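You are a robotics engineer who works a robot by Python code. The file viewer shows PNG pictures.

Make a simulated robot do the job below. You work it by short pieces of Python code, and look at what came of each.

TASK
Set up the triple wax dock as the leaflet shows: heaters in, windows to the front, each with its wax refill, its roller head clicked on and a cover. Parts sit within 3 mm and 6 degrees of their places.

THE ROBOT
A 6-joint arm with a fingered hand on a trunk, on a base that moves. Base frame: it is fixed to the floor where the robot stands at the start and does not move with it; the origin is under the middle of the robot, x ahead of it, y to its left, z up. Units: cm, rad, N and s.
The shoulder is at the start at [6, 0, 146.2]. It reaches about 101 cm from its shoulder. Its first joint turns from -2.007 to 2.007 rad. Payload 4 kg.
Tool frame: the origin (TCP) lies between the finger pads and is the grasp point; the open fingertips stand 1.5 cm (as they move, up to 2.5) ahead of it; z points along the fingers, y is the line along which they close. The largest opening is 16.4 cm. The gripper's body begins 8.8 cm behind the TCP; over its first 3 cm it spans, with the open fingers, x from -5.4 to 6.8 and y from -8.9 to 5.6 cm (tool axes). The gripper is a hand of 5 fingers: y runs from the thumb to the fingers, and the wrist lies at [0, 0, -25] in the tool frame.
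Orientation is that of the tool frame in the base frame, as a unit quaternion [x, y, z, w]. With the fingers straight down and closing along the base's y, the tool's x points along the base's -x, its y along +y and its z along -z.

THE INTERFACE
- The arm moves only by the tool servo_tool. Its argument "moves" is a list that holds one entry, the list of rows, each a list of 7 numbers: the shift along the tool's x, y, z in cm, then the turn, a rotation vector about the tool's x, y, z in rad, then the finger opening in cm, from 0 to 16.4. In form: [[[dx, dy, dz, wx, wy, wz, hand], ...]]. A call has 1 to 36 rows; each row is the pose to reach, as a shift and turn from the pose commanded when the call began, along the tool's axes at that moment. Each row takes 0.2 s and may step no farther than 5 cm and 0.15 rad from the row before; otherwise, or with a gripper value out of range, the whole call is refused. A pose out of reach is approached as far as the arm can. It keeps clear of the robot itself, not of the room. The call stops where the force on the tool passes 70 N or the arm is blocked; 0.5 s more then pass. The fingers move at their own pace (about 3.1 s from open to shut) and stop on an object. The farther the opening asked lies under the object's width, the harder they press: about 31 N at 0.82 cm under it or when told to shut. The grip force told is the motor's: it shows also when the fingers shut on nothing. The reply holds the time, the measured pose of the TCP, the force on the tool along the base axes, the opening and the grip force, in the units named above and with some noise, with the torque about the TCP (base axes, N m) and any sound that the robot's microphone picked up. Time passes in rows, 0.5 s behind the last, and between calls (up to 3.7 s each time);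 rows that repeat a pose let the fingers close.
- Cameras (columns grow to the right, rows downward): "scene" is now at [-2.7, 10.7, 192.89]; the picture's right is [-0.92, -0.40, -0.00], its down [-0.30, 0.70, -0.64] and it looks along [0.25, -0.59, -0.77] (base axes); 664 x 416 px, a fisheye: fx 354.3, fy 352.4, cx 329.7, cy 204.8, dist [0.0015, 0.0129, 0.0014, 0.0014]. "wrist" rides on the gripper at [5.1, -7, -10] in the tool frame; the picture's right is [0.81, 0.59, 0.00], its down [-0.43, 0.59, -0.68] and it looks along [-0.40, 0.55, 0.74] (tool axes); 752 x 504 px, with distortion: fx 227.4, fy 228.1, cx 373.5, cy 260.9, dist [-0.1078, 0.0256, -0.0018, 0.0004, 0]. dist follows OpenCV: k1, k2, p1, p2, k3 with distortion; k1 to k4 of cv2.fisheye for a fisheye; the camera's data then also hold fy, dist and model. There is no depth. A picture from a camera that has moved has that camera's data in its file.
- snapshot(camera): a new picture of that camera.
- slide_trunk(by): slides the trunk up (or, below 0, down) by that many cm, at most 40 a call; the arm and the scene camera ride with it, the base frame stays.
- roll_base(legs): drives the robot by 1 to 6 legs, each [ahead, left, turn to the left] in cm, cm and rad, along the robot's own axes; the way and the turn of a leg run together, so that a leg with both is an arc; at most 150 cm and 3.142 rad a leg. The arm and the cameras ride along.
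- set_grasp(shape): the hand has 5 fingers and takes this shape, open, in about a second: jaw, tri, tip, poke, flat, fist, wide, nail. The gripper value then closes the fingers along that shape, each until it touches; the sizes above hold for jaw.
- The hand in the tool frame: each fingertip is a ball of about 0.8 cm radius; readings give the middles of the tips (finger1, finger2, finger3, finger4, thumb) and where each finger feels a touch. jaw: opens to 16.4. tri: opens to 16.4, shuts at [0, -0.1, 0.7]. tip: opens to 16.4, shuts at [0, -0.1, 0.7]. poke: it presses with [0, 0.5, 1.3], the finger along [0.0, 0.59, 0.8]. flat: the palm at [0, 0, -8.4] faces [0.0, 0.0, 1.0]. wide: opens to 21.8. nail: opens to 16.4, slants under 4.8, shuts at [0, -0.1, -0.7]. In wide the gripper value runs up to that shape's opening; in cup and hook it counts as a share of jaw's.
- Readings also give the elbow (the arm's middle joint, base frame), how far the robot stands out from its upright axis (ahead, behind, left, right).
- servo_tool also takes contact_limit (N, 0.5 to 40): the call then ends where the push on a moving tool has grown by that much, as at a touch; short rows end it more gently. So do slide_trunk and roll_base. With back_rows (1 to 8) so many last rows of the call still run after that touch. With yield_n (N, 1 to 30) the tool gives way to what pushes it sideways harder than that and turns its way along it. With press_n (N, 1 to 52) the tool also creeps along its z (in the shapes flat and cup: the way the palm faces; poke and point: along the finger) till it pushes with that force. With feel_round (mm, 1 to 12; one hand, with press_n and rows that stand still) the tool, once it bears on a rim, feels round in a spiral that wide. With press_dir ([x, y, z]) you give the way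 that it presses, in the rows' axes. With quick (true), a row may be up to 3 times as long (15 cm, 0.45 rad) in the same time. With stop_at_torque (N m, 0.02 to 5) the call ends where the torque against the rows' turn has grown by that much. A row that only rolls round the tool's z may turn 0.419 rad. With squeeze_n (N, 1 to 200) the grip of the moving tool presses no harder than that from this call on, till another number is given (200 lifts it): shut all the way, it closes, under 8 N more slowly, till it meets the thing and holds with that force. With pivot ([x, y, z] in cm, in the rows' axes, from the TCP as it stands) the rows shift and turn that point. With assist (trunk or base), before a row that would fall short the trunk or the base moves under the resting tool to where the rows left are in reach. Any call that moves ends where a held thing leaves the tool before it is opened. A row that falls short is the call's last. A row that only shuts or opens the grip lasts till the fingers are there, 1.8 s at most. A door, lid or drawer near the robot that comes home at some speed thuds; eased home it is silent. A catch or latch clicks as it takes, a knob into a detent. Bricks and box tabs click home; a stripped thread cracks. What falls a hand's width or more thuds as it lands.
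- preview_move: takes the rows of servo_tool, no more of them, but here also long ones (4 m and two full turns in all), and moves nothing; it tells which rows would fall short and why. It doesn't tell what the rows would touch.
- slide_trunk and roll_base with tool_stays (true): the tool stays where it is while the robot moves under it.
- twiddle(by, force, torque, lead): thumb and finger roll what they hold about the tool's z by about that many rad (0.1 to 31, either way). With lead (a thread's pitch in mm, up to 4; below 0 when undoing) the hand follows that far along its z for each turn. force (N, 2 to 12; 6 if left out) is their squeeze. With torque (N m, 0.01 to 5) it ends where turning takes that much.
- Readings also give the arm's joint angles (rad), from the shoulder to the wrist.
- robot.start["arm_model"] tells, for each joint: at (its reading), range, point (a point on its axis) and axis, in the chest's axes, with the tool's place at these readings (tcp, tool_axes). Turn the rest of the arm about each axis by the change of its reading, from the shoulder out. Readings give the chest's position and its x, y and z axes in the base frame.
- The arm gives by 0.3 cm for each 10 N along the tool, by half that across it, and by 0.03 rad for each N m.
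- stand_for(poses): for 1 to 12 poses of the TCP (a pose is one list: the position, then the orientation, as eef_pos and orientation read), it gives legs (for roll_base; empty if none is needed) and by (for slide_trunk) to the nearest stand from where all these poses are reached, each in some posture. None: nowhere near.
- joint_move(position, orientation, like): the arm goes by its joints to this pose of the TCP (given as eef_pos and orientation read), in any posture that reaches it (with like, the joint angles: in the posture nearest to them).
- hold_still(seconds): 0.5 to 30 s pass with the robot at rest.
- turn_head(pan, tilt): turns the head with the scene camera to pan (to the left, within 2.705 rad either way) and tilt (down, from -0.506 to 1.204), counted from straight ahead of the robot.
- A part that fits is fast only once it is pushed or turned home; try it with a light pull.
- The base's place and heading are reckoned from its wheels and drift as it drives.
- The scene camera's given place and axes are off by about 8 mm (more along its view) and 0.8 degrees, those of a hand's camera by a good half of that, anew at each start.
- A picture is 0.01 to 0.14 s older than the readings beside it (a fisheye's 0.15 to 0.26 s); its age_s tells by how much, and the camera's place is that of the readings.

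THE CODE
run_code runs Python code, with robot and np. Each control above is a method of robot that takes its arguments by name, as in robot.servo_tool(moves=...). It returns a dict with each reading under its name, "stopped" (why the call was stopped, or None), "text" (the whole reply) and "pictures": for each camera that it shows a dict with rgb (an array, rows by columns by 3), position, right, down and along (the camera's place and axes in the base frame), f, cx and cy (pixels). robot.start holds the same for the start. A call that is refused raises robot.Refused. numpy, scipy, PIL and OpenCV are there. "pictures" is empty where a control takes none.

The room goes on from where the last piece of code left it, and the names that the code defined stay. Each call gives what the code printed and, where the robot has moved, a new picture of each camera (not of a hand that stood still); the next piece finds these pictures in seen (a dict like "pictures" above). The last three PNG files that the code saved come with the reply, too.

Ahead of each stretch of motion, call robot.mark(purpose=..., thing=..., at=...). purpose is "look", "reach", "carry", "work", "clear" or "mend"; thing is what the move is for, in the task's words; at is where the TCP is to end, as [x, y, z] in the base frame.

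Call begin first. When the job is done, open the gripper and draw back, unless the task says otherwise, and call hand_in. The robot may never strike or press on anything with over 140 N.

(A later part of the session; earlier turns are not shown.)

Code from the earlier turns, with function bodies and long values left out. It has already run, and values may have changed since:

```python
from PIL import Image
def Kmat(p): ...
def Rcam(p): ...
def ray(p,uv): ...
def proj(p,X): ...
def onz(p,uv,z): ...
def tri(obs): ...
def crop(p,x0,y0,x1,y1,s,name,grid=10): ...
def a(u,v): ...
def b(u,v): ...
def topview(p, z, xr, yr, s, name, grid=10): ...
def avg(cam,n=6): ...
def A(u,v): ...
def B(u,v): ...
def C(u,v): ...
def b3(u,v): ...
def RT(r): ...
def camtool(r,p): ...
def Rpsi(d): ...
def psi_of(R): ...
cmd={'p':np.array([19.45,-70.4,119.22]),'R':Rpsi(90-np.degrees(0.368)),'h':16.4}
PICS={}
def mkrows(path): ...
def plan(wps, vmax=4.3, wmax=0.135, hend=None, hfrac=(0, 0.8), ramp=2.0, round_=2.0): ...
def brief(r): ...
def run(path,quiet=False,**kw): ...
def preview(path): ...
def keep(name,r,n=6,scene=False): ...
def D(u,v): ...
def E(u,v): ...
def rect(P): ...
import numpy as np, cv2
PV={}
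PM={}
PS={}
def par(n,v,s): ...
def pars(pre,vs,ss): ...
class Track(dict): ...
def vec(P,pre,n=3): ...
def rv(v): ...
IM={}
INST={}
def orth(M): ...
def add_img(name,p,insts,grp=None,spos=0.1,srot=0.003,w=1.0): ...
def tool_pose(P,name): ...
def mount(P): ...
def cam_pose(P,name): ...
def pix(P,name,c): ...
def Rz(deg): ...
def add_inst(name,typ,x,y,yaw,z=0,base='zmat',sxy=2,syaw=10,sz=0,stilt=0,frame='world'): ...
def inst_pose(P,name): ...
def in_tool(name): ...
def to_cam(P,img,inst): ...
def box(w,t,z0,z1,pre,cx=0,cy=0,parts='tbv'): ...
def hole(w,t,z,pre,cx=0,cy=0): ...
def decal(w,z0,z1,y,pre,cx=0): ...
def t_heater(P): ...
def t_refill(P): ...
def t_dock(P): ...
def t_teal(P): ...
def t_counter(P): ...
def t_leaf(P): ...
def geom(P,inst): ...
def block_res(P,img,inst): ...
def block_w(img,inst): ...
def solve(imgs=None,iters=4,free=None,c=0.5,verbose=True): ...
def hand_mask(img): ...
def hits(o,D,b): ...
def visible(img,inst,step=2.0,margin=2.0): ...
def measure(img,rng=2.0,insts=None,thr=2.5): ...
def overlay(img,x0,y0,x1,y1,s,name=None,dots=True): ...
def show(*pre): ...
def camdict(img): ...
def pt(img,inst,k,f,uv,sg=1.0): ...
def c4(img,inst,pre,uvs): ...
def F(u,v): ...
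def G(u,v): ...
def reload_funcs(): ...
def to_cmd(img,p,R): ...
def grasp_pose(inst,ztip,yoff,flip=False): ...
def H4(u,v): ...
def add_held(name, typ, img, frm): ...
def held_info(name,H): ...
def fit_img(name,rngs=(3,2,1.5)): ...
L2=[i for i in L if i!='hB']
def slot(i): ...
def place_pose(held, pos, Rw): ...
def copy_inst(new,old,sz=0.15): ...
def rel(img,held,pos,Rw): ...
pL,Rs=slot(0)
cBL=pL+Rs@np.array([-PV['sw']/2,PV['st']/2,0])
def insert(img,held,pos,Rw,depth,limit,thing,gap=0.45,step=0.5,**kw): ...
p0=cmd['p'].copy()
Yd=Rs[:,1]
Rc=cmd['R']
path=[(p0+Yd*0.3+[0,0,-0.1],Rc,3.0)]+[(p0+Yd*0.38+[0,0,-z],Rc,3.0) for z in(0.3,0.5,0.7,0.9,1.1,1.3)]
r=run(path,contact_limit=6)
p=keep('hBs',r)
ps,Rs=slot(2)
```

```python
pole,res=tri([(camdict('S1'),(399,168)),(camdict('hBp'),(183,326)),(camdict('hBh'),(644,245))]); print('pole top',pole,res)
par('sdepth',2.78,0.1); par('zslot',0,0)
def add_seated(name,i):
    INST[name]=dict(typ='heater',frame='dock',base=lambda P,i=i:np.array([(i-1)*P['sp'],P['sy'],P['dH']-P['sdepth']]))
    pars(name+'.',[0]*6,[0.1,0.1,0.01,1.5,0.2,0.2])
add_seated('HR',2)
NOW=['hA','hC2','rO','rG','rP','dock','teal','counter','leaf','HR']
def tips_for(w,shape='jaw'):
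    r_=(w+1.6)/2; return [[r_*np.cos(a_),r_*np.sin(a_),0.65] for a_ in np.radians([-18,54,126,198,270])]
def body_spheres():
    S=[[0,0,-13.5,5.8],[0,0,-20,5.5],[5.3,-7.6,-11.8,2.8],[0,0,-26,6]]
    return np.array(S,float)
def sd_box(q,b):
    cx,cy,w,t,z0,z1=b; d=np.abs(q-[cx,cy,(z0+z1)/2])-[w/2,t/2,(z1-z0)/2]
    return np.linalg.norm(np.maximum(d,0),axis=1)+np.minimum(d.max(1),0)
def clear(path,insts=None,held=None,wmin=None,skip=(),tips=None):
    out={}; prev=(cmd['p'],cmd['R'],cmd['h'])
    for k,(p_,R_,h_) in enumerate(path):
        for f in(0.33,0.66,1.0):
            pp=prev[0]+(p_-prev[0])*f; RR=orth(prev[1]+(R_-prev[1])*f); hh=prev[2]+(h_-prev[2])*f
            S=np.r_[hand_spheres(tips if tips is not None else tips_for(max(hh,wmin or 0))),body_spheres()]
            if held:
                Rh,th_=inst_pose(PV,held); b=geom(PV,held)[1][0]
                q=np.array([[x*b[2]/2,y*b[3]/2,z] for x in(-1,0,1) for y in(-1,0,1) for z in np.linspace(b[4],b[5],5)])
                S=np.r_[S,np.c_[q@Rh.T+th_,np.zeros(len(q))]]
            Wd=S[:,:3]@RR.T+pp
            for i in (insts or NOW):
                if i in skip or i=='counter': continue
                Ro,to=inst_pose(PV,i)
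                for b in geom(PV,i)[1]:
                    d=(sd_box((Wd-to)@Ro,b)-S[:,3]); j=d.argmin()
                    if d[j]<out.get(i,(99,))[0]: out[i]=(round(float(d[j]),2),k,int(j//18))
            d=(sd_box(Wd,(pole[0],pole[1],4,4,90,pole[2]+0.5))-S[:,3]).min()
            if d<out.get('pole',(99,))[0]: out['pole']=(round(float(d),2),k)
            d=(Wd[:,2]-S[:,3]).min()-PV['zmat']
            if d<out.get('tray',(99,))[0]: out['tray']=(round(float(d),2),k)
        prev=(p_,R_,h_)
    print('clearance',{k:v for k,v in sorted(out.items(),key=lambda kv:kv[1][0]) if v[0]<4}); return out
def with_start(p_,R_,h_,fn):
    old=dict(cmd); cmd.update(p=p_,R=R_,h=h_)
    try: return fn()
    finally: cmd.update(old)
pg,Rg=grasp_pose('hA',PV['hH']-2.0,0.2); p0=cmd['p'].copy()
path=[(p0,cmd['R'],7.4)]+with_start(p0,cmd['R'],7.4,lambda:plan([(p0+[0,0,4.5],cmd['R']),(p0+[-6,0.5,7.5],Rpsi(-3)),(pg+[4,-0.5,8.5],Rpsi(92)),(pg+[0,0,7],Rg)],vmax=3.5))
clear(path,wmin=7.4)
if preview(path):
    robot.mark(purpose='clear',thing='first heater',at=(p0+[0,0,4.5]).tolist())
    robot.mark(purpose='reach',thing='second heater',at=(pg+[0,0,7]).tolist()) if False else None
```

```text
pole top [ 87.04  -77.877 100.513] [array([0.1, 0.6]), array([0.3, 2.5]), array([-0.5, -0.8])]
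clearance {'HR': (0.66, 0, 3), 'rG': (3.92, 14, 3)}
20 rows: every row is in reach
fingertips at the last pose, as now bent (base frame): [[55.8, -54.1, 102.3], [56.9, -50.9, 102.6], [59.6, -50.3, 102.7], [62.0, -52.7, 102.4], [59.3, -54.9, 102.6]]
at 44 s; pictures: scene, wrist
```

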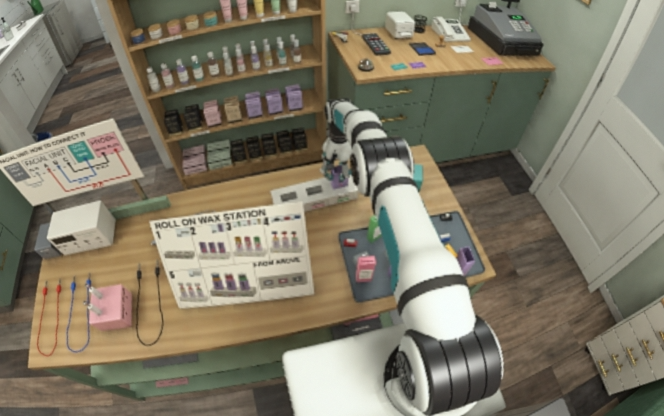

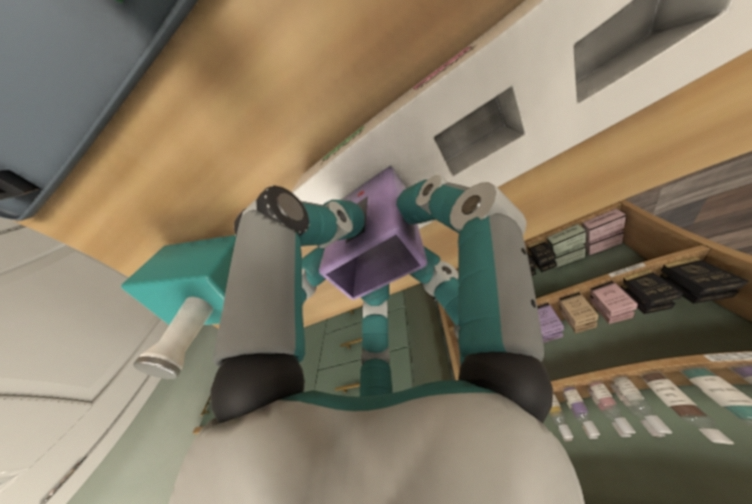

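```python
def release(thing,w,lift,name=None,tow=np.zeros(3)):
    p0=cmd['p'].copy(); R0=cmd['R']
    robot.mark(purpose='clear',thing=thing,at=(p0+[0,0,lift]+tow).tolist())
    path=[(p0,R0,w)]+with_start(p0,R0,w,lambda:plan([(p0+[0,0,lift*0.7],R0),(p0+[0,0,lift]+tow,R0)],vmax=2.5))
    r=run(path)
    return keep(name,r) if name else r
release('first heater',7.4,4.5,'HRr')
p0=cmd['p'].copy()
path=plan([(p0+[-6,0.5,2.5],Rpsi(-3)),(pg+[4,-0.5,8.5],Rpsi(92)),(pg+[0,0,7],Rg)],vmax=3.5)
clear(path)
robot.mark(purpose='reach',thing='second heater',at=(pg+[0,0,7]).tolist())
r=run(path); p=keep('hAh',r)
add_img('HRr',PICS['HRr'],NOW); IM['HRr']['tight']={('dock','HR'),('HR','dock')}
add_img('hAh',p,NOW)
fit_img('HRr'); fit_img('hAh',(4,2.5,1.5)); show('HR.','hA.','hC2','w.t','z','sd')
overlay('HRr',200,0,700,400,2,'b.png');overlay('hAh',100,0,752,400,2,'a.png');
```

```text
{'stopped': None, 'time': 46.7, 'eef_pos': [95.99, -57.59, 101.78], 'force': [-0.6, -0.6, 0.5], 'wrist_torque': [0.0, 0.01, -0.01], 'width': 7.32, 'finger_force': 0.0}
 psi -17.09 zaxis [-0.024 -0.005 -1.   ]  cmd [ 96.08 -57.52 101.82] psi -17.01 j [0.068, 1.358, 0.0, 0.71, -0.014, 1.091, -0.133]
  fingertips: [[4.29, -1.44, 0.74], [2.63, 3.65, 0.6], [-2.52, 3.56, 0.61], [-4.27, -1.44, 0.7], [-0.01, -4.43, 0.61]]
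  joints allow a turn about the tool's z of: [3.142, -2.793]
HRr cam in tool (reading) [ 5.164 -6.888 -9.968]  (cmd) [ 5.103 -6.874 -9.964]
clearance {'HR': (2.26, 0, 1), 'rG': (3.79, 12, 3)}
{'stopped': None, 'time': 50.7, 'eef_pos': [58.44, -52.38, 102.88], 'force': [0.8, 0.4, 0.9], 'wrist_torque': [-0.01, 0.01, -0.01], 'width': 7.32, 'finger_force': 0.1}
 psi 102.97 zaxis [-0.002  0.004 -1.   ]  cmd [ 58.718 -52.387 102.821] psi 103.07 j [0.374, 0.607, 0.0, 2.262, 0.0, 0.274, -2.539]
  fingertips: [[4.29, -1.44, 0.74], [2.63, 3.65, 0.6], [-2.52, 3.56, 0.61], [-4.27, -1.44, 0.7], [-0.01, -4.43, 0.61]]
  joints allow a turn about the tool's z of: [5.585, -0.524]
hAh cam in tool (reading) [  4.902  -6.96  -10.082]  (cmd) [  5.168  -6.924 -10.119]
HR.0=-0.052(0.03) HR.1=0.031(0.03) HR.2=0.001(0.01) HR.3=0.409(0.30) HR.4=-0.030(0.15) HR.5=0.012(0.15)
hA.0=58.717(0.05) hA.1=-52.542(0.05) hA.3=103.064(0.18)
hC2.0=48.361(0.07) hC2.1=-69.430(0.07) hC2.2=-0.015(0.04) hC2.3=65.625(0.58) hC2.4=0.086(0.30) hC2.5=-0.779(0.32)
w.t0=-0.059(0.05) w.t1=-0.305(0.05) w.t2=-0.222(0.09)
zmat=86.367(0.09) ztab=86.065(0.10)
sdepth=2.724(0.04)
at 51 s; pictures: scene, wrist, b.png, a.png
```

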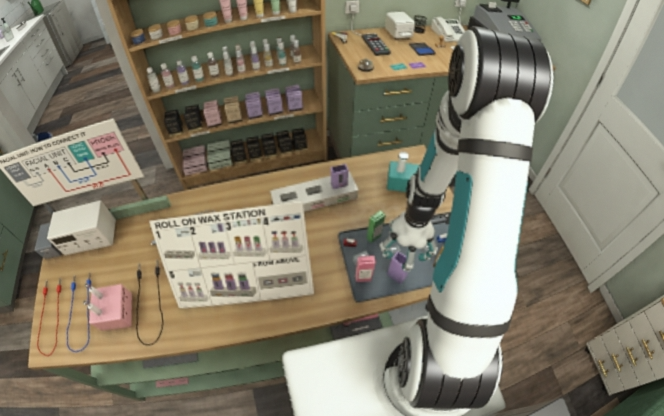

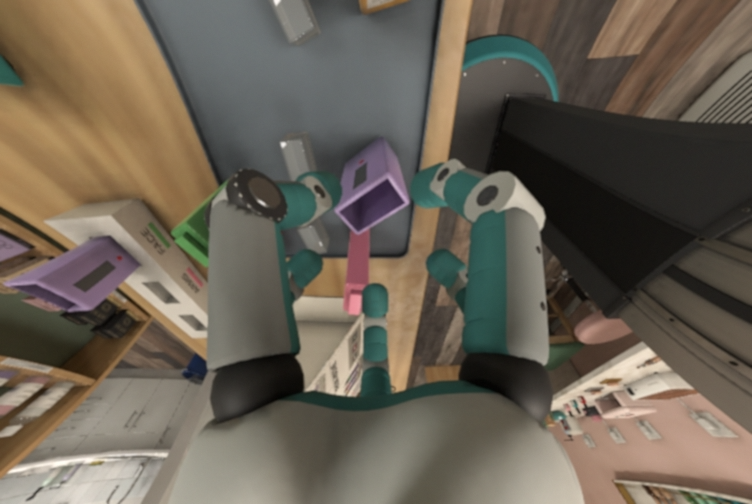

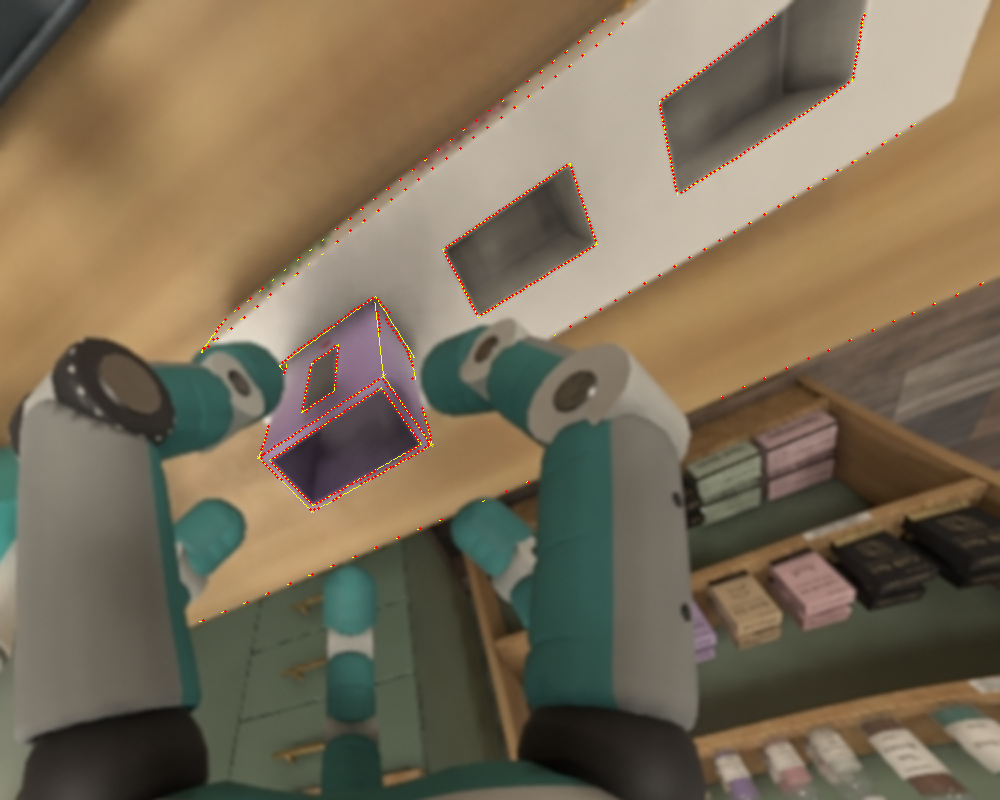

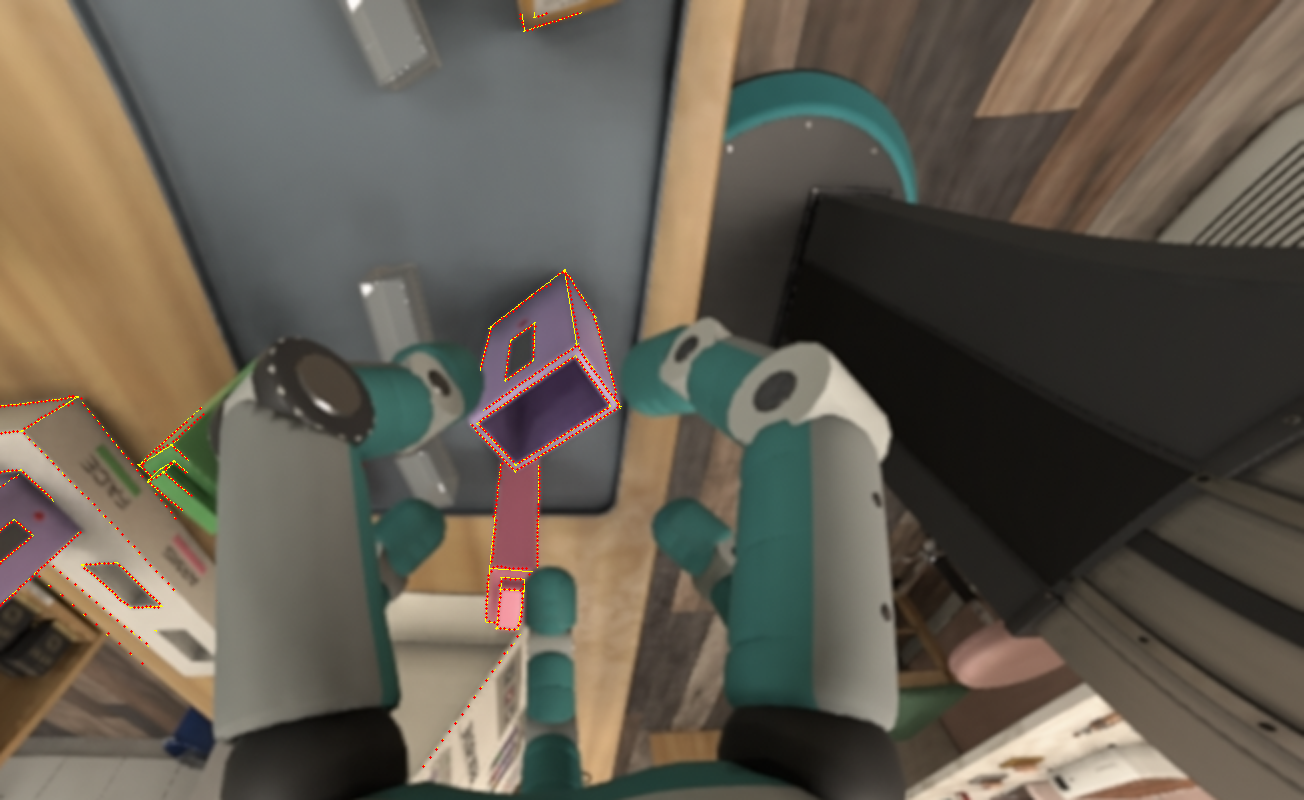

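```python
def grip(img,inst,ztip,yoff,wclose,sq,thing,flip=False,xoff=0,go=True):
    pg,Rg=grasp_pose(inst,ztip,yoff,flip); pg=pg+Rg[:,0]*xoff; pc,Rc=to_cmd(img,pg,Rg)
    Rc=Rpsi(psi_of(Rc)); dz=cmd['p'][2]-pc[2]
    path=plan([(pc+[0,0,min(4,dz*0.6)],Rc),(pc,Rc)],vmax=2.6)
    clear([(q[0]+pg-pc,q[1],q[2]) for q in path]); path+=[(pc,Rc,cmd['h']),(pc,Rc,wclose)]
    if not preview(path) or not go: return None
    robot.mark(purpose='reach',thing=thing,at=pg.tolist())
    return run(path,squeeze_n=sq)
r=grip('hAh','hA',PV['hH']-2.0,0.2,3.0,7,'second heater'); p=keep('hAg',r)
NOW.remove('hA')
add_img('hAg',p,NOW); add_held('hA_1','heater','hAg','hA'); IM['hAg']['insts'].append('hA_1')
fit_img('hAg',(5,3,2,1.5)); held_info('hA_1',PV['hH'])
overlay('hAg',230,60,530,380,3,'a.png');
```

```text
clearance {'rP': (0.53, 4, 2), 'hA': (0.77, 3, 3)}
7 rows: every row is in reach
fingertips at the last pose, as now bent (base frame): [[54.9, -54.7, 95.0], [55.5, -49.5, 95.1], [60.5, -48.3, 95.1], [63.3, -52.8, 95.0], [59.8, -56.7, 95.1]]
{'stopped': None, 'time': 57.8, 'eef_pos': [58.71, -52.37, 95.88], 'force': [-0.9, 0.1, 1.3], 'wrist_torque': [-0.03, 0.03, -0.02], 'width': 4.83, 'finger_force': 6.8}
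 psi 102.86 zaxis [-0.004  0.002 -1.   ]  cmd [ 58.835 -52.336  95.647] psi 103.05 j [0.37, 0.822, 0.0, 2.175, -0.005, 0.147, -2.529]
  mean force: [0.04, -0.06, -0.49]
  fingertips: [[3.34, -1.0, 0.67], [1.6, 2.09, 0.39], [-1.56, 2.21, 0.39], [-3.17, -1.0, 0.76], [0.02, -2.63, 0.46]]
  touch: [[2.66, -1.03, 0.69], [1.64, 1.47, 0.46], [-1.56, 1.44, 0.32], [-2.68, -1.05, 0.65], -]
  joints allow a turn about the tool's z of: [5.585, -0.524]
hAg cam in tool (reading) [ 4.887 -7.023 -9.999]  (cmd) [  5.003  -7.036 -10.233]
hA_1 bottom [-0.046  0.057  9.487] top [ 0.009 -0.099 -1.315] yaw -0.41 tilt x 0.83 y -0.29 sd [np.float64(0.05), np.float64(0.05), np.float64(0.08), np.float64(0.29), np.float64(0.17), np.float64(0.15)]
at 61 s; pictures: scene, wrist, a.png
```

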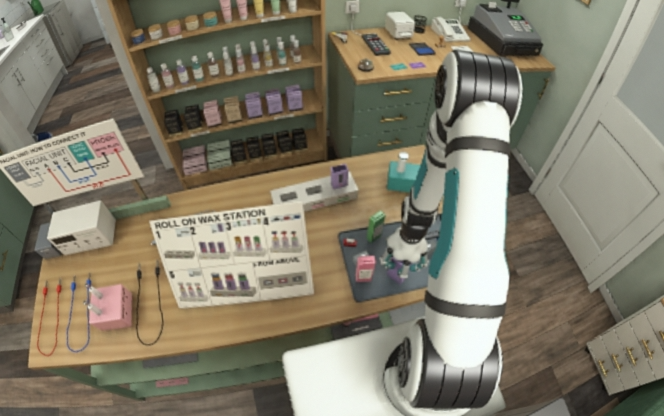

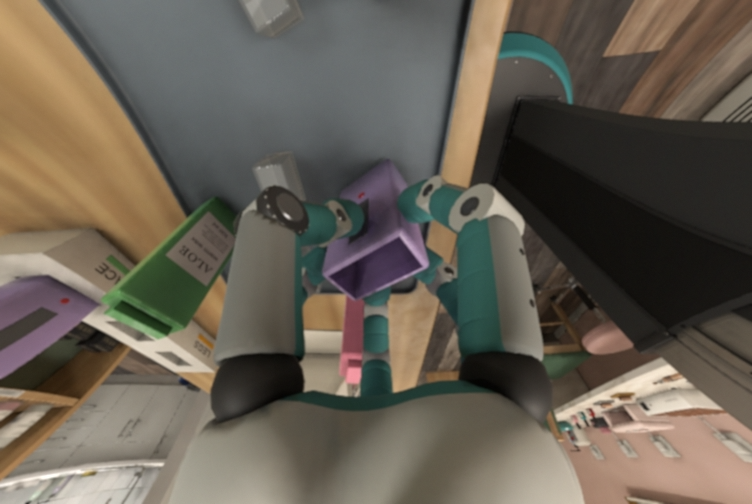

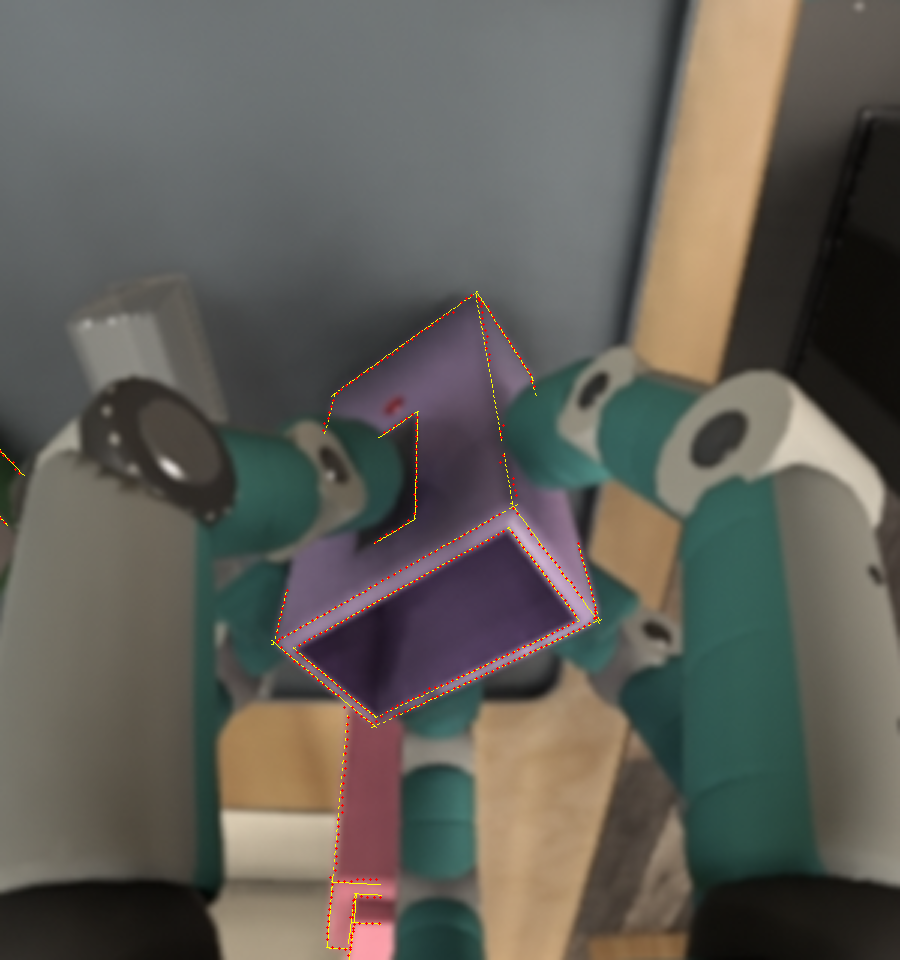

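```python
def sag(R):  # the hand leans back a little at the dock; ask for that much less
    return rv(0.008*np.array([0.3,0.954,0])*-1)@R
ps,Rs=slot(1); ph,Rh=place_pose('hA_1',ps+[0,0,1.6],Rs); pc,Rc=to_cmd('hAg',ph,Rh); print(Rh[:,2],Rc[:,2],sag(Rc)[:,2]); Rc=sag(Rc)
p0=cmd['p'].copy()
path=[(p0,cmd['R'],3.0)]+plan([(p0+[0,0,9],cmd['R']),(p0+[4,0,15.5],Rpsi(85)),(np.array([80,-51,111]),Rpsi(30)),(pc+[-3,0,4],Rpsi(-12)),(pc,Rc)],vmax=4.0)
clear(path,held='hA_1',wmin=4.5)
if preview(path):
    robot.mark(purpose='carry',thing='second heater',at=ph.tolist())
    r=run(path,squeeze_n=12); p=keep('hAp',r)
    copy_inst('hA_2','hA_1',0.08); add_img('hAp',p,NOW+['hA_2'])
    fit_img('hAp',(4,3,2,1.5,1.5)); held_info('hA_2',PV['hH']); ps,Rs=slot(1); rel('hAp','hA_2',ps,Rs)
    overlay('hAp',240,20,640,320,3,'a.png')
```

```text
[-0.012  0.009 -1.   ] [-0.018  0.007 -1.   ] [-0.01   0.004 -1.   ]
clearance {'tray': (-0.24, 0), 'rP': (1.07, 0, 2), 'dock': (1.42, 20, 5), 'HR': (2.41, 18, 7), 'rG': (2.56, 10, 6)}
21 rows: every row is in reach
fingertips at the last pose, as now bent (base frame): [[98.6, -45.6, 100.8], [101.1, -48.1, 101.1], [100.1, -51.1, 101.1], [96.7, -51.8, 100.8], [96.1, -48.2, 101.1]]
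{'stopped': None, 'time': 68.7, 'eef_pos': [98.64, -49.0, 101.37], 'force': [0.6, -0.3, -2.1], 'wrist_torque': [-0.01, 0.01, 0.02], 'width': 4.74, 'finger_force': 11.9}
 psi -17.09 zaxis [-0.011  0.004 -1.   ]  cmd [ 98.589 -48.925 101.525] psi -16.98 j [-0.049, 1.316, 0.0, 0.798, 0.0, 1.037, -0.019]
  fingertips: [[3.16, -1.0, 0.64], [1.39, 2.03, 0.46], [-1.44, 2.04, 0.28], [-3.27, -0.9, 0.6], [-0.06, -2.3, 0.32]]
  touch: [[2.77, -1.07, 0.68], [1.39, 1.47, 0.38], [-1.39, 1.45, 0.27], [-2.75, -0.97, 0.59], [-0.04, -1.82, 0.3]]
  joints allow a turn about the tool's z of: [2.967, -2.967]
hAp cam in tool (reading) [  5.058  -6.91  -10.105]  (cmd) [ 5.012 -6.825 -9.954]
hA_2 bottom [-0.051  0.186  9.466] top [-0.005 -0.23  -1.323] yaw -0.37 tilt x 2.21 y -0.23 sd [np.float64(0.05), np.float64(0.05), np.float64(0.06), np.float64(0.27), np.float64(0.16), np.float64(0.15)]
held underside vs target: offset [0.066 0.275 1.348] turn deg [ 1.366 -0.263  0.044]
at 69 s; pictures: scene, wrist, a.png
```

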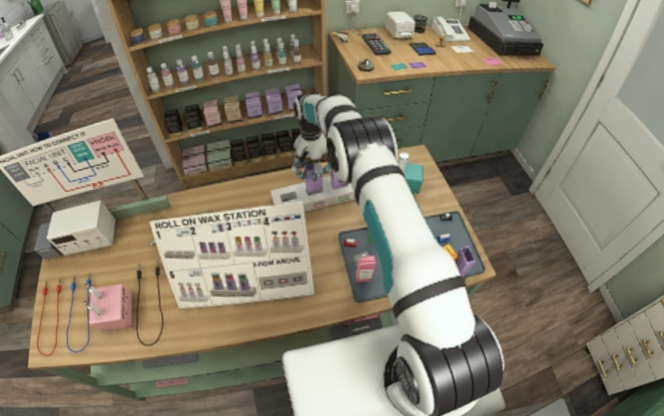

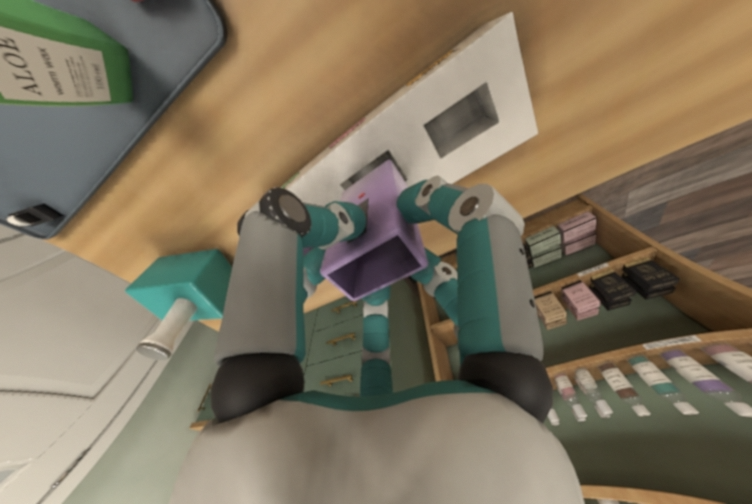

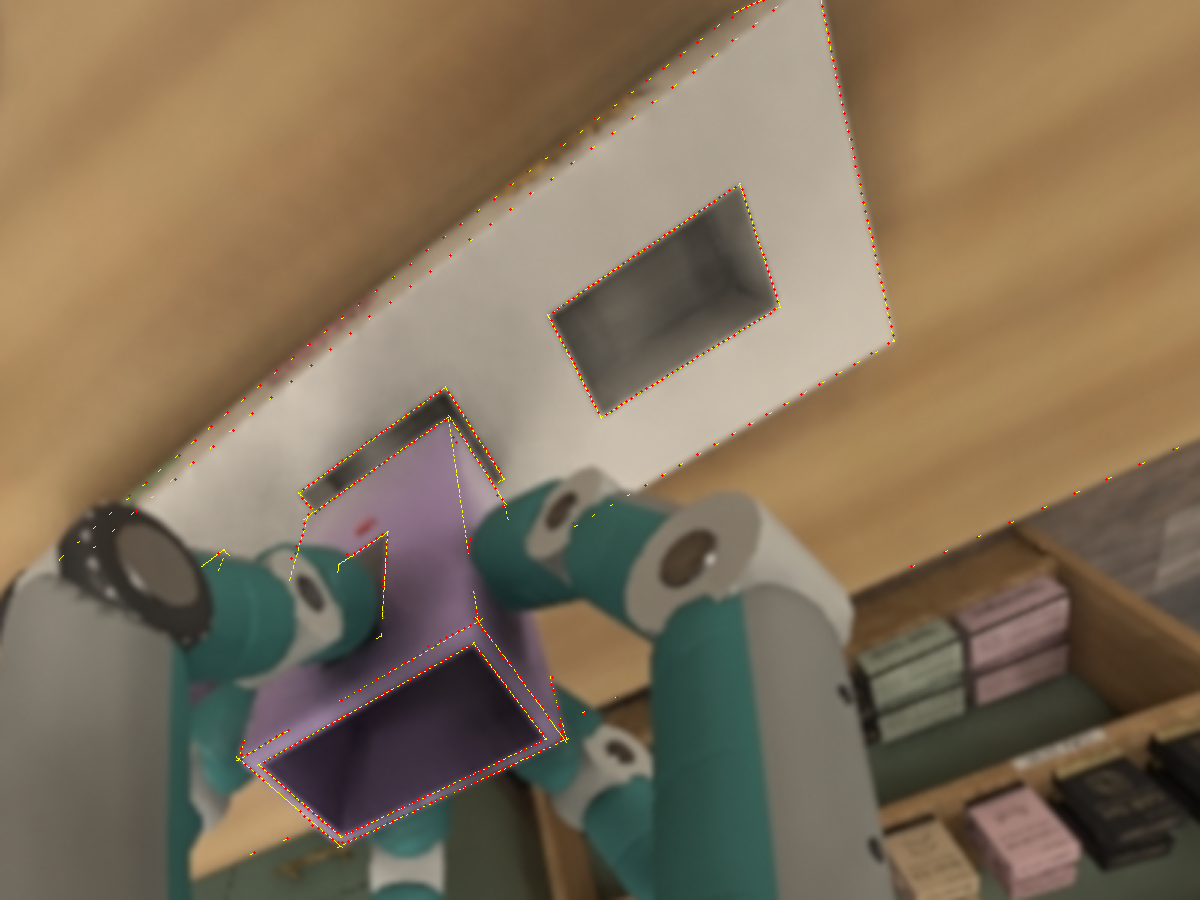

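```python
def insert(img,held,pos,Rw,depth,limit,thing,gap=0.45,step=0.5,fine=0.9,**kw):
    ph,Rh=place_pose(held,pos,Rw); pc,Rc=to_cmd(img,ph,Rh); h=cmd['h']; up=Rw[:,2]
    z0=(cmd['p']-pc)@up
    zs=[max(z0-0.4,gap+0.15),gap]+list(np.arange(gap-step,-depth+fine,-step))+list(np.arange(-depth+fine-0.05,-depth-0.01,-0.25))
    path=[(pc+up*z,Rc,h) for z in zs]
    if not preview(path): return None
    robot.mark(purpose='carry',thing=thing,at=(ph-up*(depth-0.6)).tolist())
    r=run(path,contact_limit=limit,**kw)
    print(' sunk by %.2f'%((ph-np.array(r['eef_pos']))@up))
    return r
ps,Rs=slot(1)
r=insert('hAp','hA_2',ps,Rs,3.4,6,'second heater'); p=keep('hAs',r)
copy_inst('hA_3','hA_2'); add_img('hAs',p,NOW+['hA_3']); IM['hAs']['tight']={('dock','hA_3')}
fit_img('hAs'); held_info('hA_3',PV['hH']); ps,Rs=slot(1); rel('hAs','hA_3',ps,Rs);
```

```text
11 rows: every row is in reach
fingertips at the last pose, as now bent (base frame): [[98.5, -45.6, 96.3], [100.8, -48.2, 96.4], [100.0, -50.9, 96.5], [96.6, -51.7, 96.3], [96.2, -48.3, 96.6]]
{'stopped': "stopped in row 11: the force on the tool changed by as much as was asked; the commanded pose now lies on the row's line, as far along as the tool got", 'time': 71.7, 'eef_pos': [98.69, -49.08, 97.23], 'force': [-0.2, -1.6, 0.4], 'wrist_torque': [-0.03, -0.02, 0.02], 'width': 4.77, 'finger_force': 11.4}
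 psi -17.08 zaxis [-0.035  0.014 -0.999]  cmd [ 98.69 -49.08  97.23] psi -16.98 j [-0.049, 1.449, 0.0, 0.653, 0.003, 1.075, -0.021]
  fingertips: [[3.16, -1.0, 0.64], [1.39, 2.03, 0.46], [-1.35, 1.82, 0.32], [-3.23, -1.14, 0.58], [-0.06, -2.3, 0.32]]
  touch: [[2.75, -0.99, 0.61], [1.46, 1.34, 0.37], [-1.45, 1.44, 0.49], [-2.68, -0.99, 0.53], [-0.07, -1.81, 0.28]]
  joints allow a turn about the tool's z of: [2.967, -2.967]
  stopped in row 11: the force on the tool changed by as much as was asked; the commanded pose now lies on the row's line, as far along as the tool got
 sunk by 2.82
hAs cam in tool (reading) [  5.156  -6.919 -10.082]  (cmd) [  5.148  -6.64  -10.272]
hA_3 bottom [-0.067  0.134  9.449] top [ 0.003 -0.25  -1.339] yaw -0.43 tilt x 2.04 y -0.36 sd [np.float64(0.08), np.float64(0.06), np.float64(0.06), np.float64(0.34), np.float64(0.25), np.float64(0.35)]
held underside vs target: offset [-0.036 -0.036 -2.739] turn deg [-0.146 -0.156  0.021]
at 72 s; pictures: scene, wrist
```

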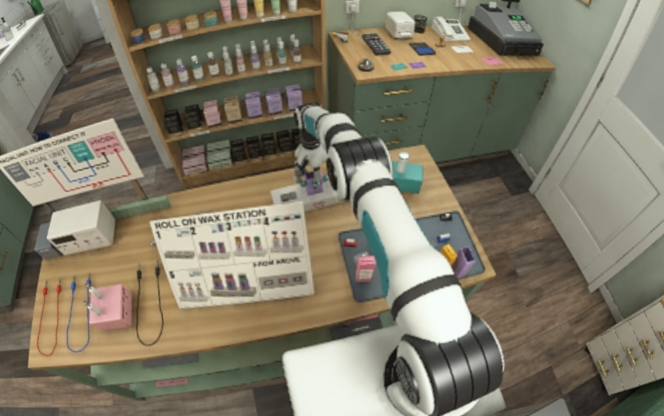

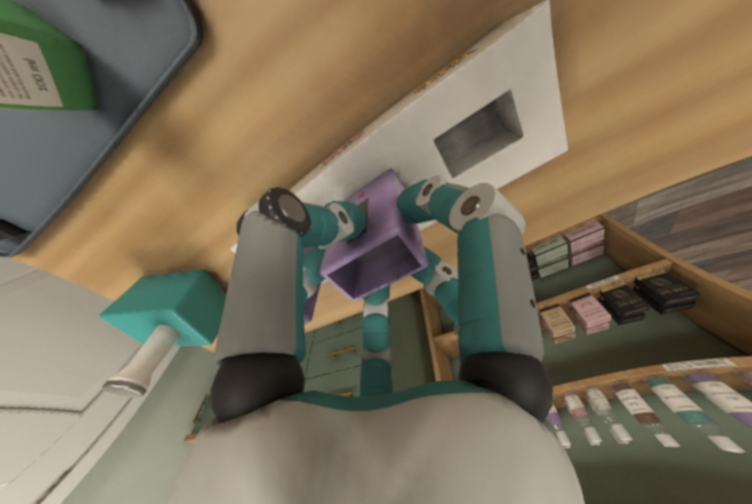

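```python
release('second heater',6.6,4.5,'HMr')
add_seated('HM',1); NOW.append('HM'); add_img('HMr',PICS['HMr'],NOW); IM['HMr']['tight']={('dock','HM'),('HM','dock')}
fit_img('HMr'); show('HM.','hC2','rO')
PV['hC2.4']=PV['hC2.5']=PM['hC2.4']=PM['hC2.5']=0; PS['hC2.4']=PS['hC2.5']=0.3
solve(iters=2); show('hC2')
def pose_clear(p_,R_,tips,insts):
    S=np.r_[hand_spheres(tips),body_spheres()]; out={}
    for i in insts:
        Ro,to=inst_pose(PV,i); best=99
        for dz in np.arange(0,5,0.5):
            Wd=S[:,:3]@R_.T+p_-R_[:,2]*dz
            best=min([best]+[(sd_box((Wd-to)@Ro,b)-S[:,3]).min() for b in geom(PV,i)[1]])
        out[i]=round(best,2)
    return out
for flip in(False,True):
  for dep in(1.3,1.7):
    for w in(6.3,6.6):
      for yoff in(0.2,-0.1,-0.4):
        pg,Rg=grasp_pose('hC2',PV['hH']-dep,yoff,flip); print(flip,dep,w,yoff,pose_clear(pg,Rg,tips_for(w),['hC2','rO']))
```

```text
{'stopped': None, 'time': 74.2, 'eef_pos': [98.76, -49.13, 101.73], 'force': [-0.7, -0.3, 0.0], 'wrist_torque': [0.01, 0.02, 0.01], 'width': 6.58, 'finger_force': 0.1}
 psi -17.08 zaxis [-0.033  0.015 -0.999]  cmd [ 98.69 -49.08 101.73] psi -16.98 j [-0.049, 1.347, 0.0, 0.731, 0.005, 1.096, -0.023]
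  fingertips: [[3.85, -1.22, 0.6], [2.5, 3.26, 0.53], [-2.4, 3.26, 0.65], [-3.94, -1.31, 0.71], [-0.04, -4.07, 0.62]]
  joints allow a turn about the tool's z of: [2.967, -2.967]
HMr cam in tool (reading) [ 5.161 -6.836 -9.964]  (cmd) [  5.109  -6.491 -10.153]
HM.0=-0.081(0.03) HM.1=-0.005(0.03) HM.2=-0.001(0.01) HM.3=0.262(0.35) HM.4=-0.017(0.16) HM.5=-0.017(0.16)
hC2.0=48.344(0.07) hC2.1=-69.422(0.07) hC2.2=-0.011(0.03) hC2.3=65.572(0.57) hC2.4=0.080(0.29) hC2.5=-0.766(0.32)
rO.0=52.143(0.05) rO.1=-65.030(0.04) rO.3=80.218(0.27)
n 14062 median |r| 0.18 params 256
hC2.0=48.301(0.06) hC2.1=-69.384(0.07) hC2.2=-0.025(0.03) hC2.3=65.926(0.60) hC2.4=-0.062(0.21) hC2.5=-0.281(0.22)
False 1.3 6.3 0.2 {'hC2': np.float64(0.2), 'rO': np.float64(-0.73)}
False 1.3 6.3 -0.1 {'hC2': np.float64(0.2), 'rO': np.float64(-0.44)}
False 1.3 6.3 -0.4 {'hC2': np.float64(0.2), 'rO': np.float64(-0.18)}
False 1.3 6.6 0.2 {'hC2': np.float64(0.34), 'rO': np.float64(-0.8)}
False 1.3 6.6 -0.1 {'hC2': np.float64(0.34), 'rO': np.float64(-0.52)}
False 1.3 6.6 -0.4 {'hC2': np.float64(0.34), 'rO': np.float64(-0.24)}
False 1.7 6.3 0.2 {'hC2': np.float64(0.2), 'rO': np.float64(-0.83)}
False 1.7 6.3 -0.1 {'hC2': np.float64(0.2), 'rO': np.float64(-0.67)}
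False 1.7 6.3 -0.4 {'hC2': np.float64(0.2), 'rO': np.float64(-0.4)}
False 1.7 6.6 0.2 {'hC2': np.float64(0.34), 'rO': np.float64(-0.82)}
False 1.7 6.6 -0.1 {'hC2': np.float64(0.34), 'rO': np.float64(-0.72)}
False 1.7 6.6 -0.4 {'hC2': np.float64(0.34), 'rO': np.float64(-0.47)}
True 1.3 6.3 0.2 {'hC2': np.float64(0.2), 'rO': np.float64(-1.36)}
True 1.3 6.3 -0.1 {'hC2': np.float64(0.2), 'rO': np.float64(-1.43)}
True 1.3 6.3 -0.4 {'hC2': np.float64(0.2), 'rO': np.float64(-1.45)}
True 1.3 6.6 0.2 {'hC2': np.float64(0.34), 'rO': np.float64(-1.39)}
True 1.3 6.6 -0.1 {'hC2': np.float64(0.34), 'rO': np.float64(-1.45)}
True 1.3 6.6 -0.4 {'hC2': np.float64(0.34), 'rO': np.float64(-1.47)}
True 1.7 6.3 0.2 {'hC2': np.float64(0.2), 'rO': np.float64(-1.36)}
True 1.7 6.3 -0.1 {'hC2': np.float64(0.2), 'rO': np.float64(-1.43)}
True 1.7 6.3 -0.4 {'hC2': np.float64(0.2), 'rO': np.float64(-1.51)}
True 1.7 6.6 0.2 {'hC2': np.float64(0.34), 'rO': np.float64(-1.39)}
True 1.7 6.6 -0.1 {'hC2': np.float64(0.34), 'rO': np.float64(-1.47)}
True 1.7 6.6 -0.4 {'hC2': np.float64(0.34), 'rO': np.float64(-1.54)}
at 74 s; pictures: scene, wrist
```

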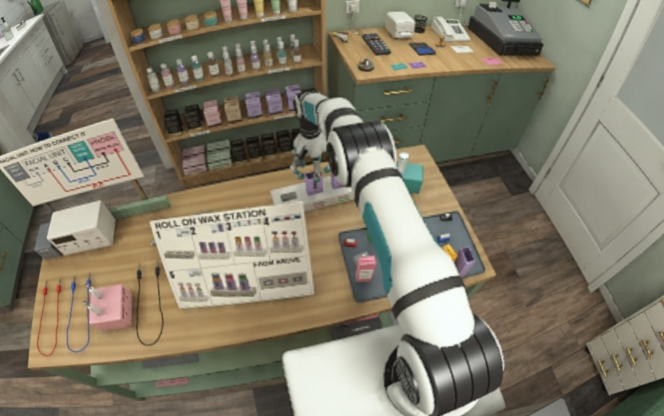

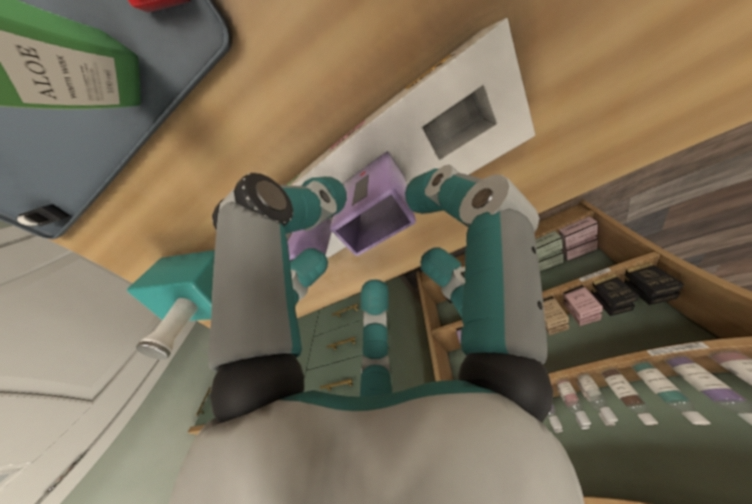

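```python
def draw_hand(img,x0,y0,x1,y1,s_,name):
    c=crop(IM[img]['p'],x0,y0,x1,y1,s_,None); MR,MT=mount(PV)
    for S in hand_spheres(IM[img]['p']['r']['fingertips']):
        C=(S[:3]-MT)@MR; L_=np.linalg.norm(C); u=C/L_; e1=np.cross(u,[0,1,0]); e1/=np.linalg.norm(e1); e2=np.cross(u,e1)
        an=np.linspace(0,2*np.pi,40); q=C+S[3]*(np.outer(np.cos(an),e1)+np.outer(np.sin(an),e2))
        uv=((pix(PV,img,q)-[x0,y0]+.5)*s_).astype(np.int32); cv2.polylines(c,[uv],True,(255,255,0),1)
    Image.fromarray(c).save(name)
draw_hand('HMr',190,150,570,420,4,'a.png')
def tilted(inst,dep,yoff,xoff,tx,ty=0):
    R,t=inst_pose(PV,inst); Rt=Rpsi(PV[inst+'.3']); c=t+[0,0,PV['hH']-dep]+Rt[:,1]*yoff+Rt[:,0]*xoff
    Rt=Rt@rv(np.radians([tx,ty,0])); return c-Rt[:,2]*0.6,Rt
for tx in(-8,-12,-15):
  for dep in(1.5,1.8):
    for yoff in(0.2,0,-0.25):
        pg,Rg=tilted('hC2',dep,yoff,0,tx); print(tx,dep,yoff,Rg[:,2].round(2),pose_clear(pg,Rg,tips_for(6.5),['hC2','rO']))
```

```text
-8 1.5 0.2 [ 0.06  0.13 -0.99] {'hC2': np.float64(0.29), 'rO': np.float64(-0.27)}
-8 1.5 0 [ 0.06  0.13 -0.99] {'hC2': np.float64(0.29), 'rO': np.float64(-0.11)}
-8 1.5 -0.25 [ 0.06  0.13 -0.99] {'hC2': np.float64(0.3), 'rO': np.float64(0.11)}
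-8 1.8 0.2 [ 0.06  0.13 -0.99] {'hC2': np.float64(0.29), 'rO': np.float64(-0.4)}
-8 1.8 0 [ 0.06  0.13 -0.99] {'hC2': np.float64(0.29), 'rO': np.float64(-0.21)}
-8 1.8 -0.25 [ 0.06  0.13 -0.99] {'hC2': np.float64(0.3), 'rO': np.float64(0.03)}
-12 1.5 0.2 [ 0.08  0.19 -0.98] {'hC2': np.float64(0.29), 'rO': np.float64(-0.08)}
-12 1.5 0 [ 0.08  0.19 -0.98] {'hC2': np.float64(0.29), 'rO': np.float64(0.11)}
-12 1.5 -0.25 [ 0.08  0.19 -0.98] {'hC2': np.float64(0.3), 'rO': np.float64(0.35)}
-12 1.8 0.2 [ 0.08  0.19 -0.98] {'hC2': np.float64(0.29), 'rO': np.float64(-0.11)}
-12 1.8 0 [ 0.08  0.19 -0.98] {'hC2': np.float64(0.29), 'rO': np.float64(0.07)}
-12 1.8 -0.25 [ 0.08  0.19 -0.98] {'hC2': np.float64(0.26), 'rO': np.float64(0.3)}
-15 1.5 0.2 [ 0.11  0.24 -0.97] {'hC2': np.float64(0.29), 'rO': np.float64(0.08)}
-15 1.5 0 [ 0.11  0.24 -0.97] {'hC2': np.float64(0.29), 'rO': np.float64(0.28)}
-15 1.5 -0.25 [ 0.11  0.24 -0.97] {'hC2': np.float64(0.26), 'rO': np.float64(0.52)}
-15 1.8 0.2 [ 0.11  0.24 -0.97] {'hC2': np.float64(0.29), 'rO': np.float64(0.05)}
-15 1.8 0 [ 0.11  0.24 -0.97] {'hC2': np.float64(0.29), 'rO': np.float64(0.25)}
-15 1.8 -0.25 [ 0.11  0.24 -0.97] {'hC2': np.float64(0.2), 'rO': np.float64(0.49)}
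at 74 s; pictures: a.png
```

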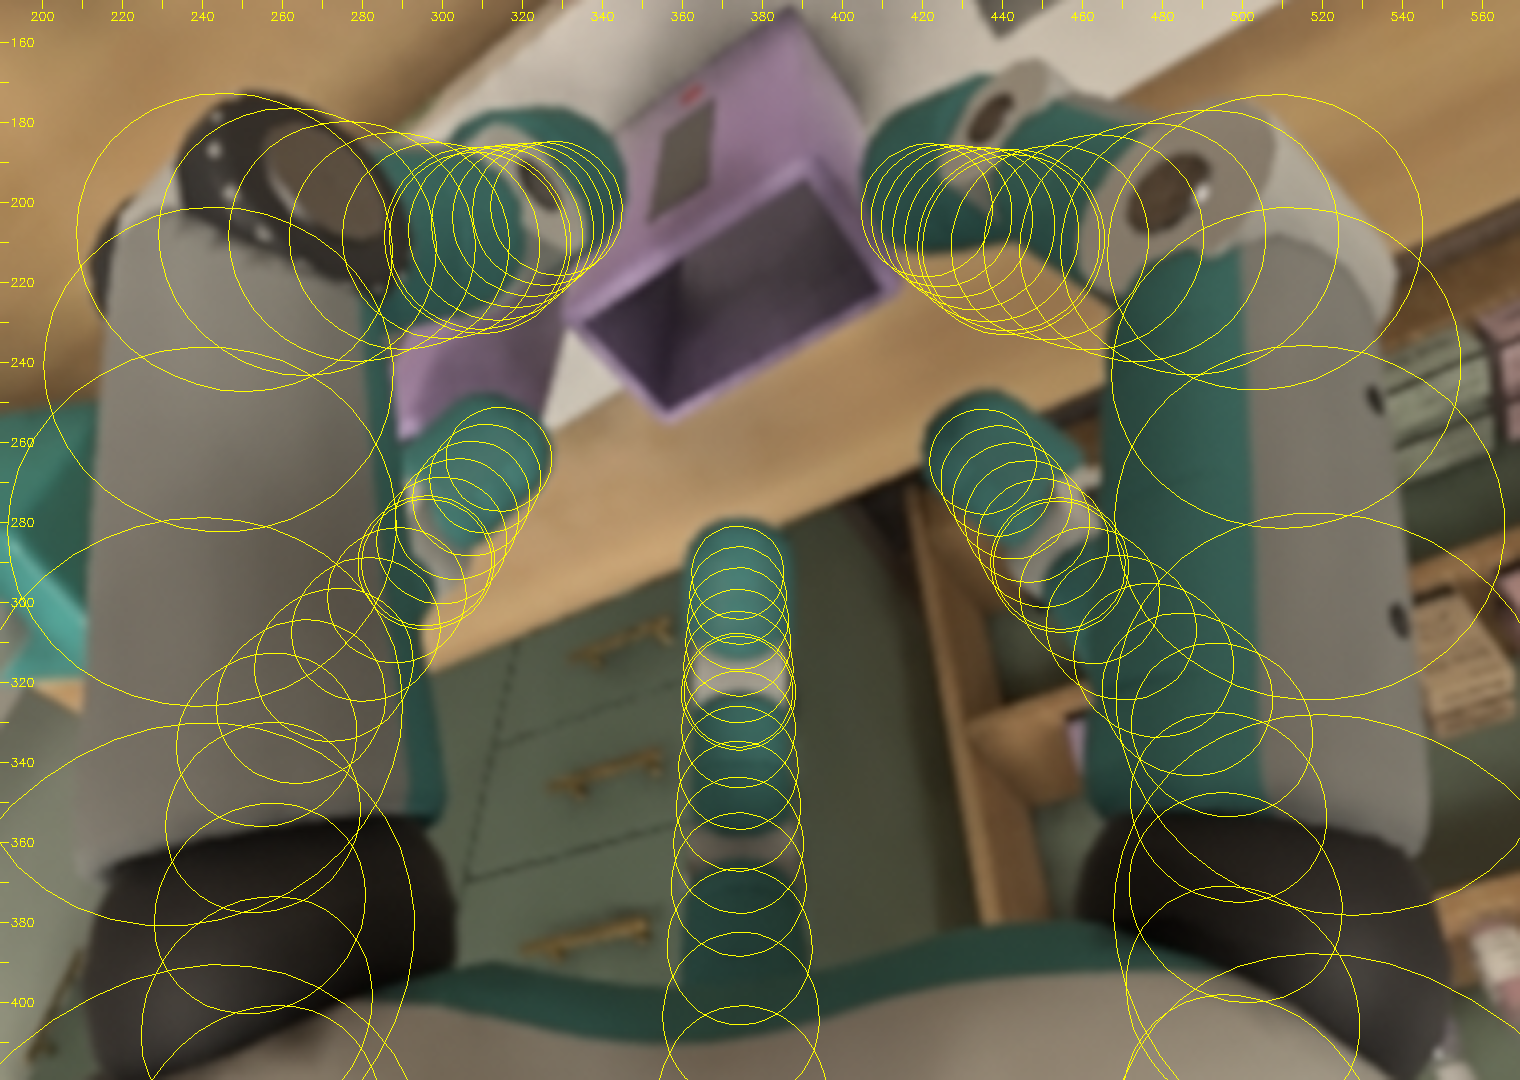

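```python
MR,MT=mount(PV)
def tray_(img,uv):
    p=camdict(img); p.update(position=MT,right=MR[:,0],down=MR[:,1],along=MR[:,2]); return ray(p,uv)
def joint(img,uv,az,side):
    u=np.array([np.cos(np.radians(az)),np.sin(np.radians(az)),0]); n=np.array([-u[1],u[0],0]); d=tray_(img,uv)
    s_=(side-MT@n)/(d@n); X=MT+s_*d; return round(X@u,2),round(X[2],2)
for h in(0.6,0.8,1.0):
    print(h,'open 6.6: f1 DIP',joint('HMr',(437,178.5),-18,-h),'PIP',joint('HMr',(481.5,197.5),-18,-h),'f2 DIP',joint('HMr',(462,268.5),54,-h),'thumb DIP',joint('HMr',(325,196),270,h),'PIP',joint('HMr',(272,196),270,h))
    print('   closed: f1 DIP',joint('hAp',(427,189.5),-18,-h),'PIP',joint('hAp',(469,206),-18,-h),'f2 DIP',joint('hAp',(446.5,270.5),54,-h))
    print('   shut: f2 DIP',joint('hCg',(415.5,259.5),54,-h),'PIP',joint('hCg',(452,307.5),54,-h))
```

```text
0.6 open 6.6: f1 DIP (np.float64(5.56), np.float64(-0.16)) PIP (np.float64(6.52), np.float64(-3.54)) f2 DIP (np.float64(5.76), np.float64(0.22)) thumb DIP (np.float64(4.76), np.float64(-0.61)) PIP (np.float64(6.57), np.float64(-3.53))
   closed: f1 DIP (np.float64(4.91), np.float64(-0.18)) PIP (np.float64(6.05), np.float64(-3.42)) f2 DIP (np.float64(4.42), np.float64(-0.37))
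   shut: f2 DIP (np.float64(2.36), np.float64(-0.06)) PIP (np.float64(3.97), np.float64(-3.23))
0.8 open 6.6: f1 DIP (np.float64(5.63), np.float64(-0.57)) PIP (np.float64(6.55), np.float64(-3.82)) f2 DIP (np.float64(5.54), np.float64(-0.04)) thumb DIP (np.float64(4.87), np.float64(-1.03)) PIP (np.float64(6.61), np.float64(-3.83))
   closed: f1 DIP (np.float64(5.0), np.float64(-0.59)) PIP (np.float64(6.1), np.float64(-3.7)) f2 DIP (np.float64(4.24), np.float64(-0.62))
   shut: f2 DIP (np.float64(2.23), np.float64(-0.32)) PIP (np.float64(3.79), np.float64(-3.41))
1.0 open 6.6: f1 DIP (np.float64(5.69), np.float64(-0.99)) PIP (np.float64(6.57), np.float64(-4.1)) f2 DIP (np.float64(5.31), np.float64(-0.31)) thumb DIP (np.float64(4.99), np.float64(-1.46)) PIP (np.float64(6.64), np.float64(-4.12))
   closed: f1 DIP (np.float64(5.09), np.float64(-1.01)) PIP (np.float64(6.14), np.float64(-3.98)) f2 DIP (np.float64(4.05), np.float64(-0.87))
   shut: f2 DIP (np.float64(2.09), np.float64(-0.58)) PIP (np.float64(3.61), np.float64(-3.59))
at 74 s; pictures: none, as the robot has not moved
```

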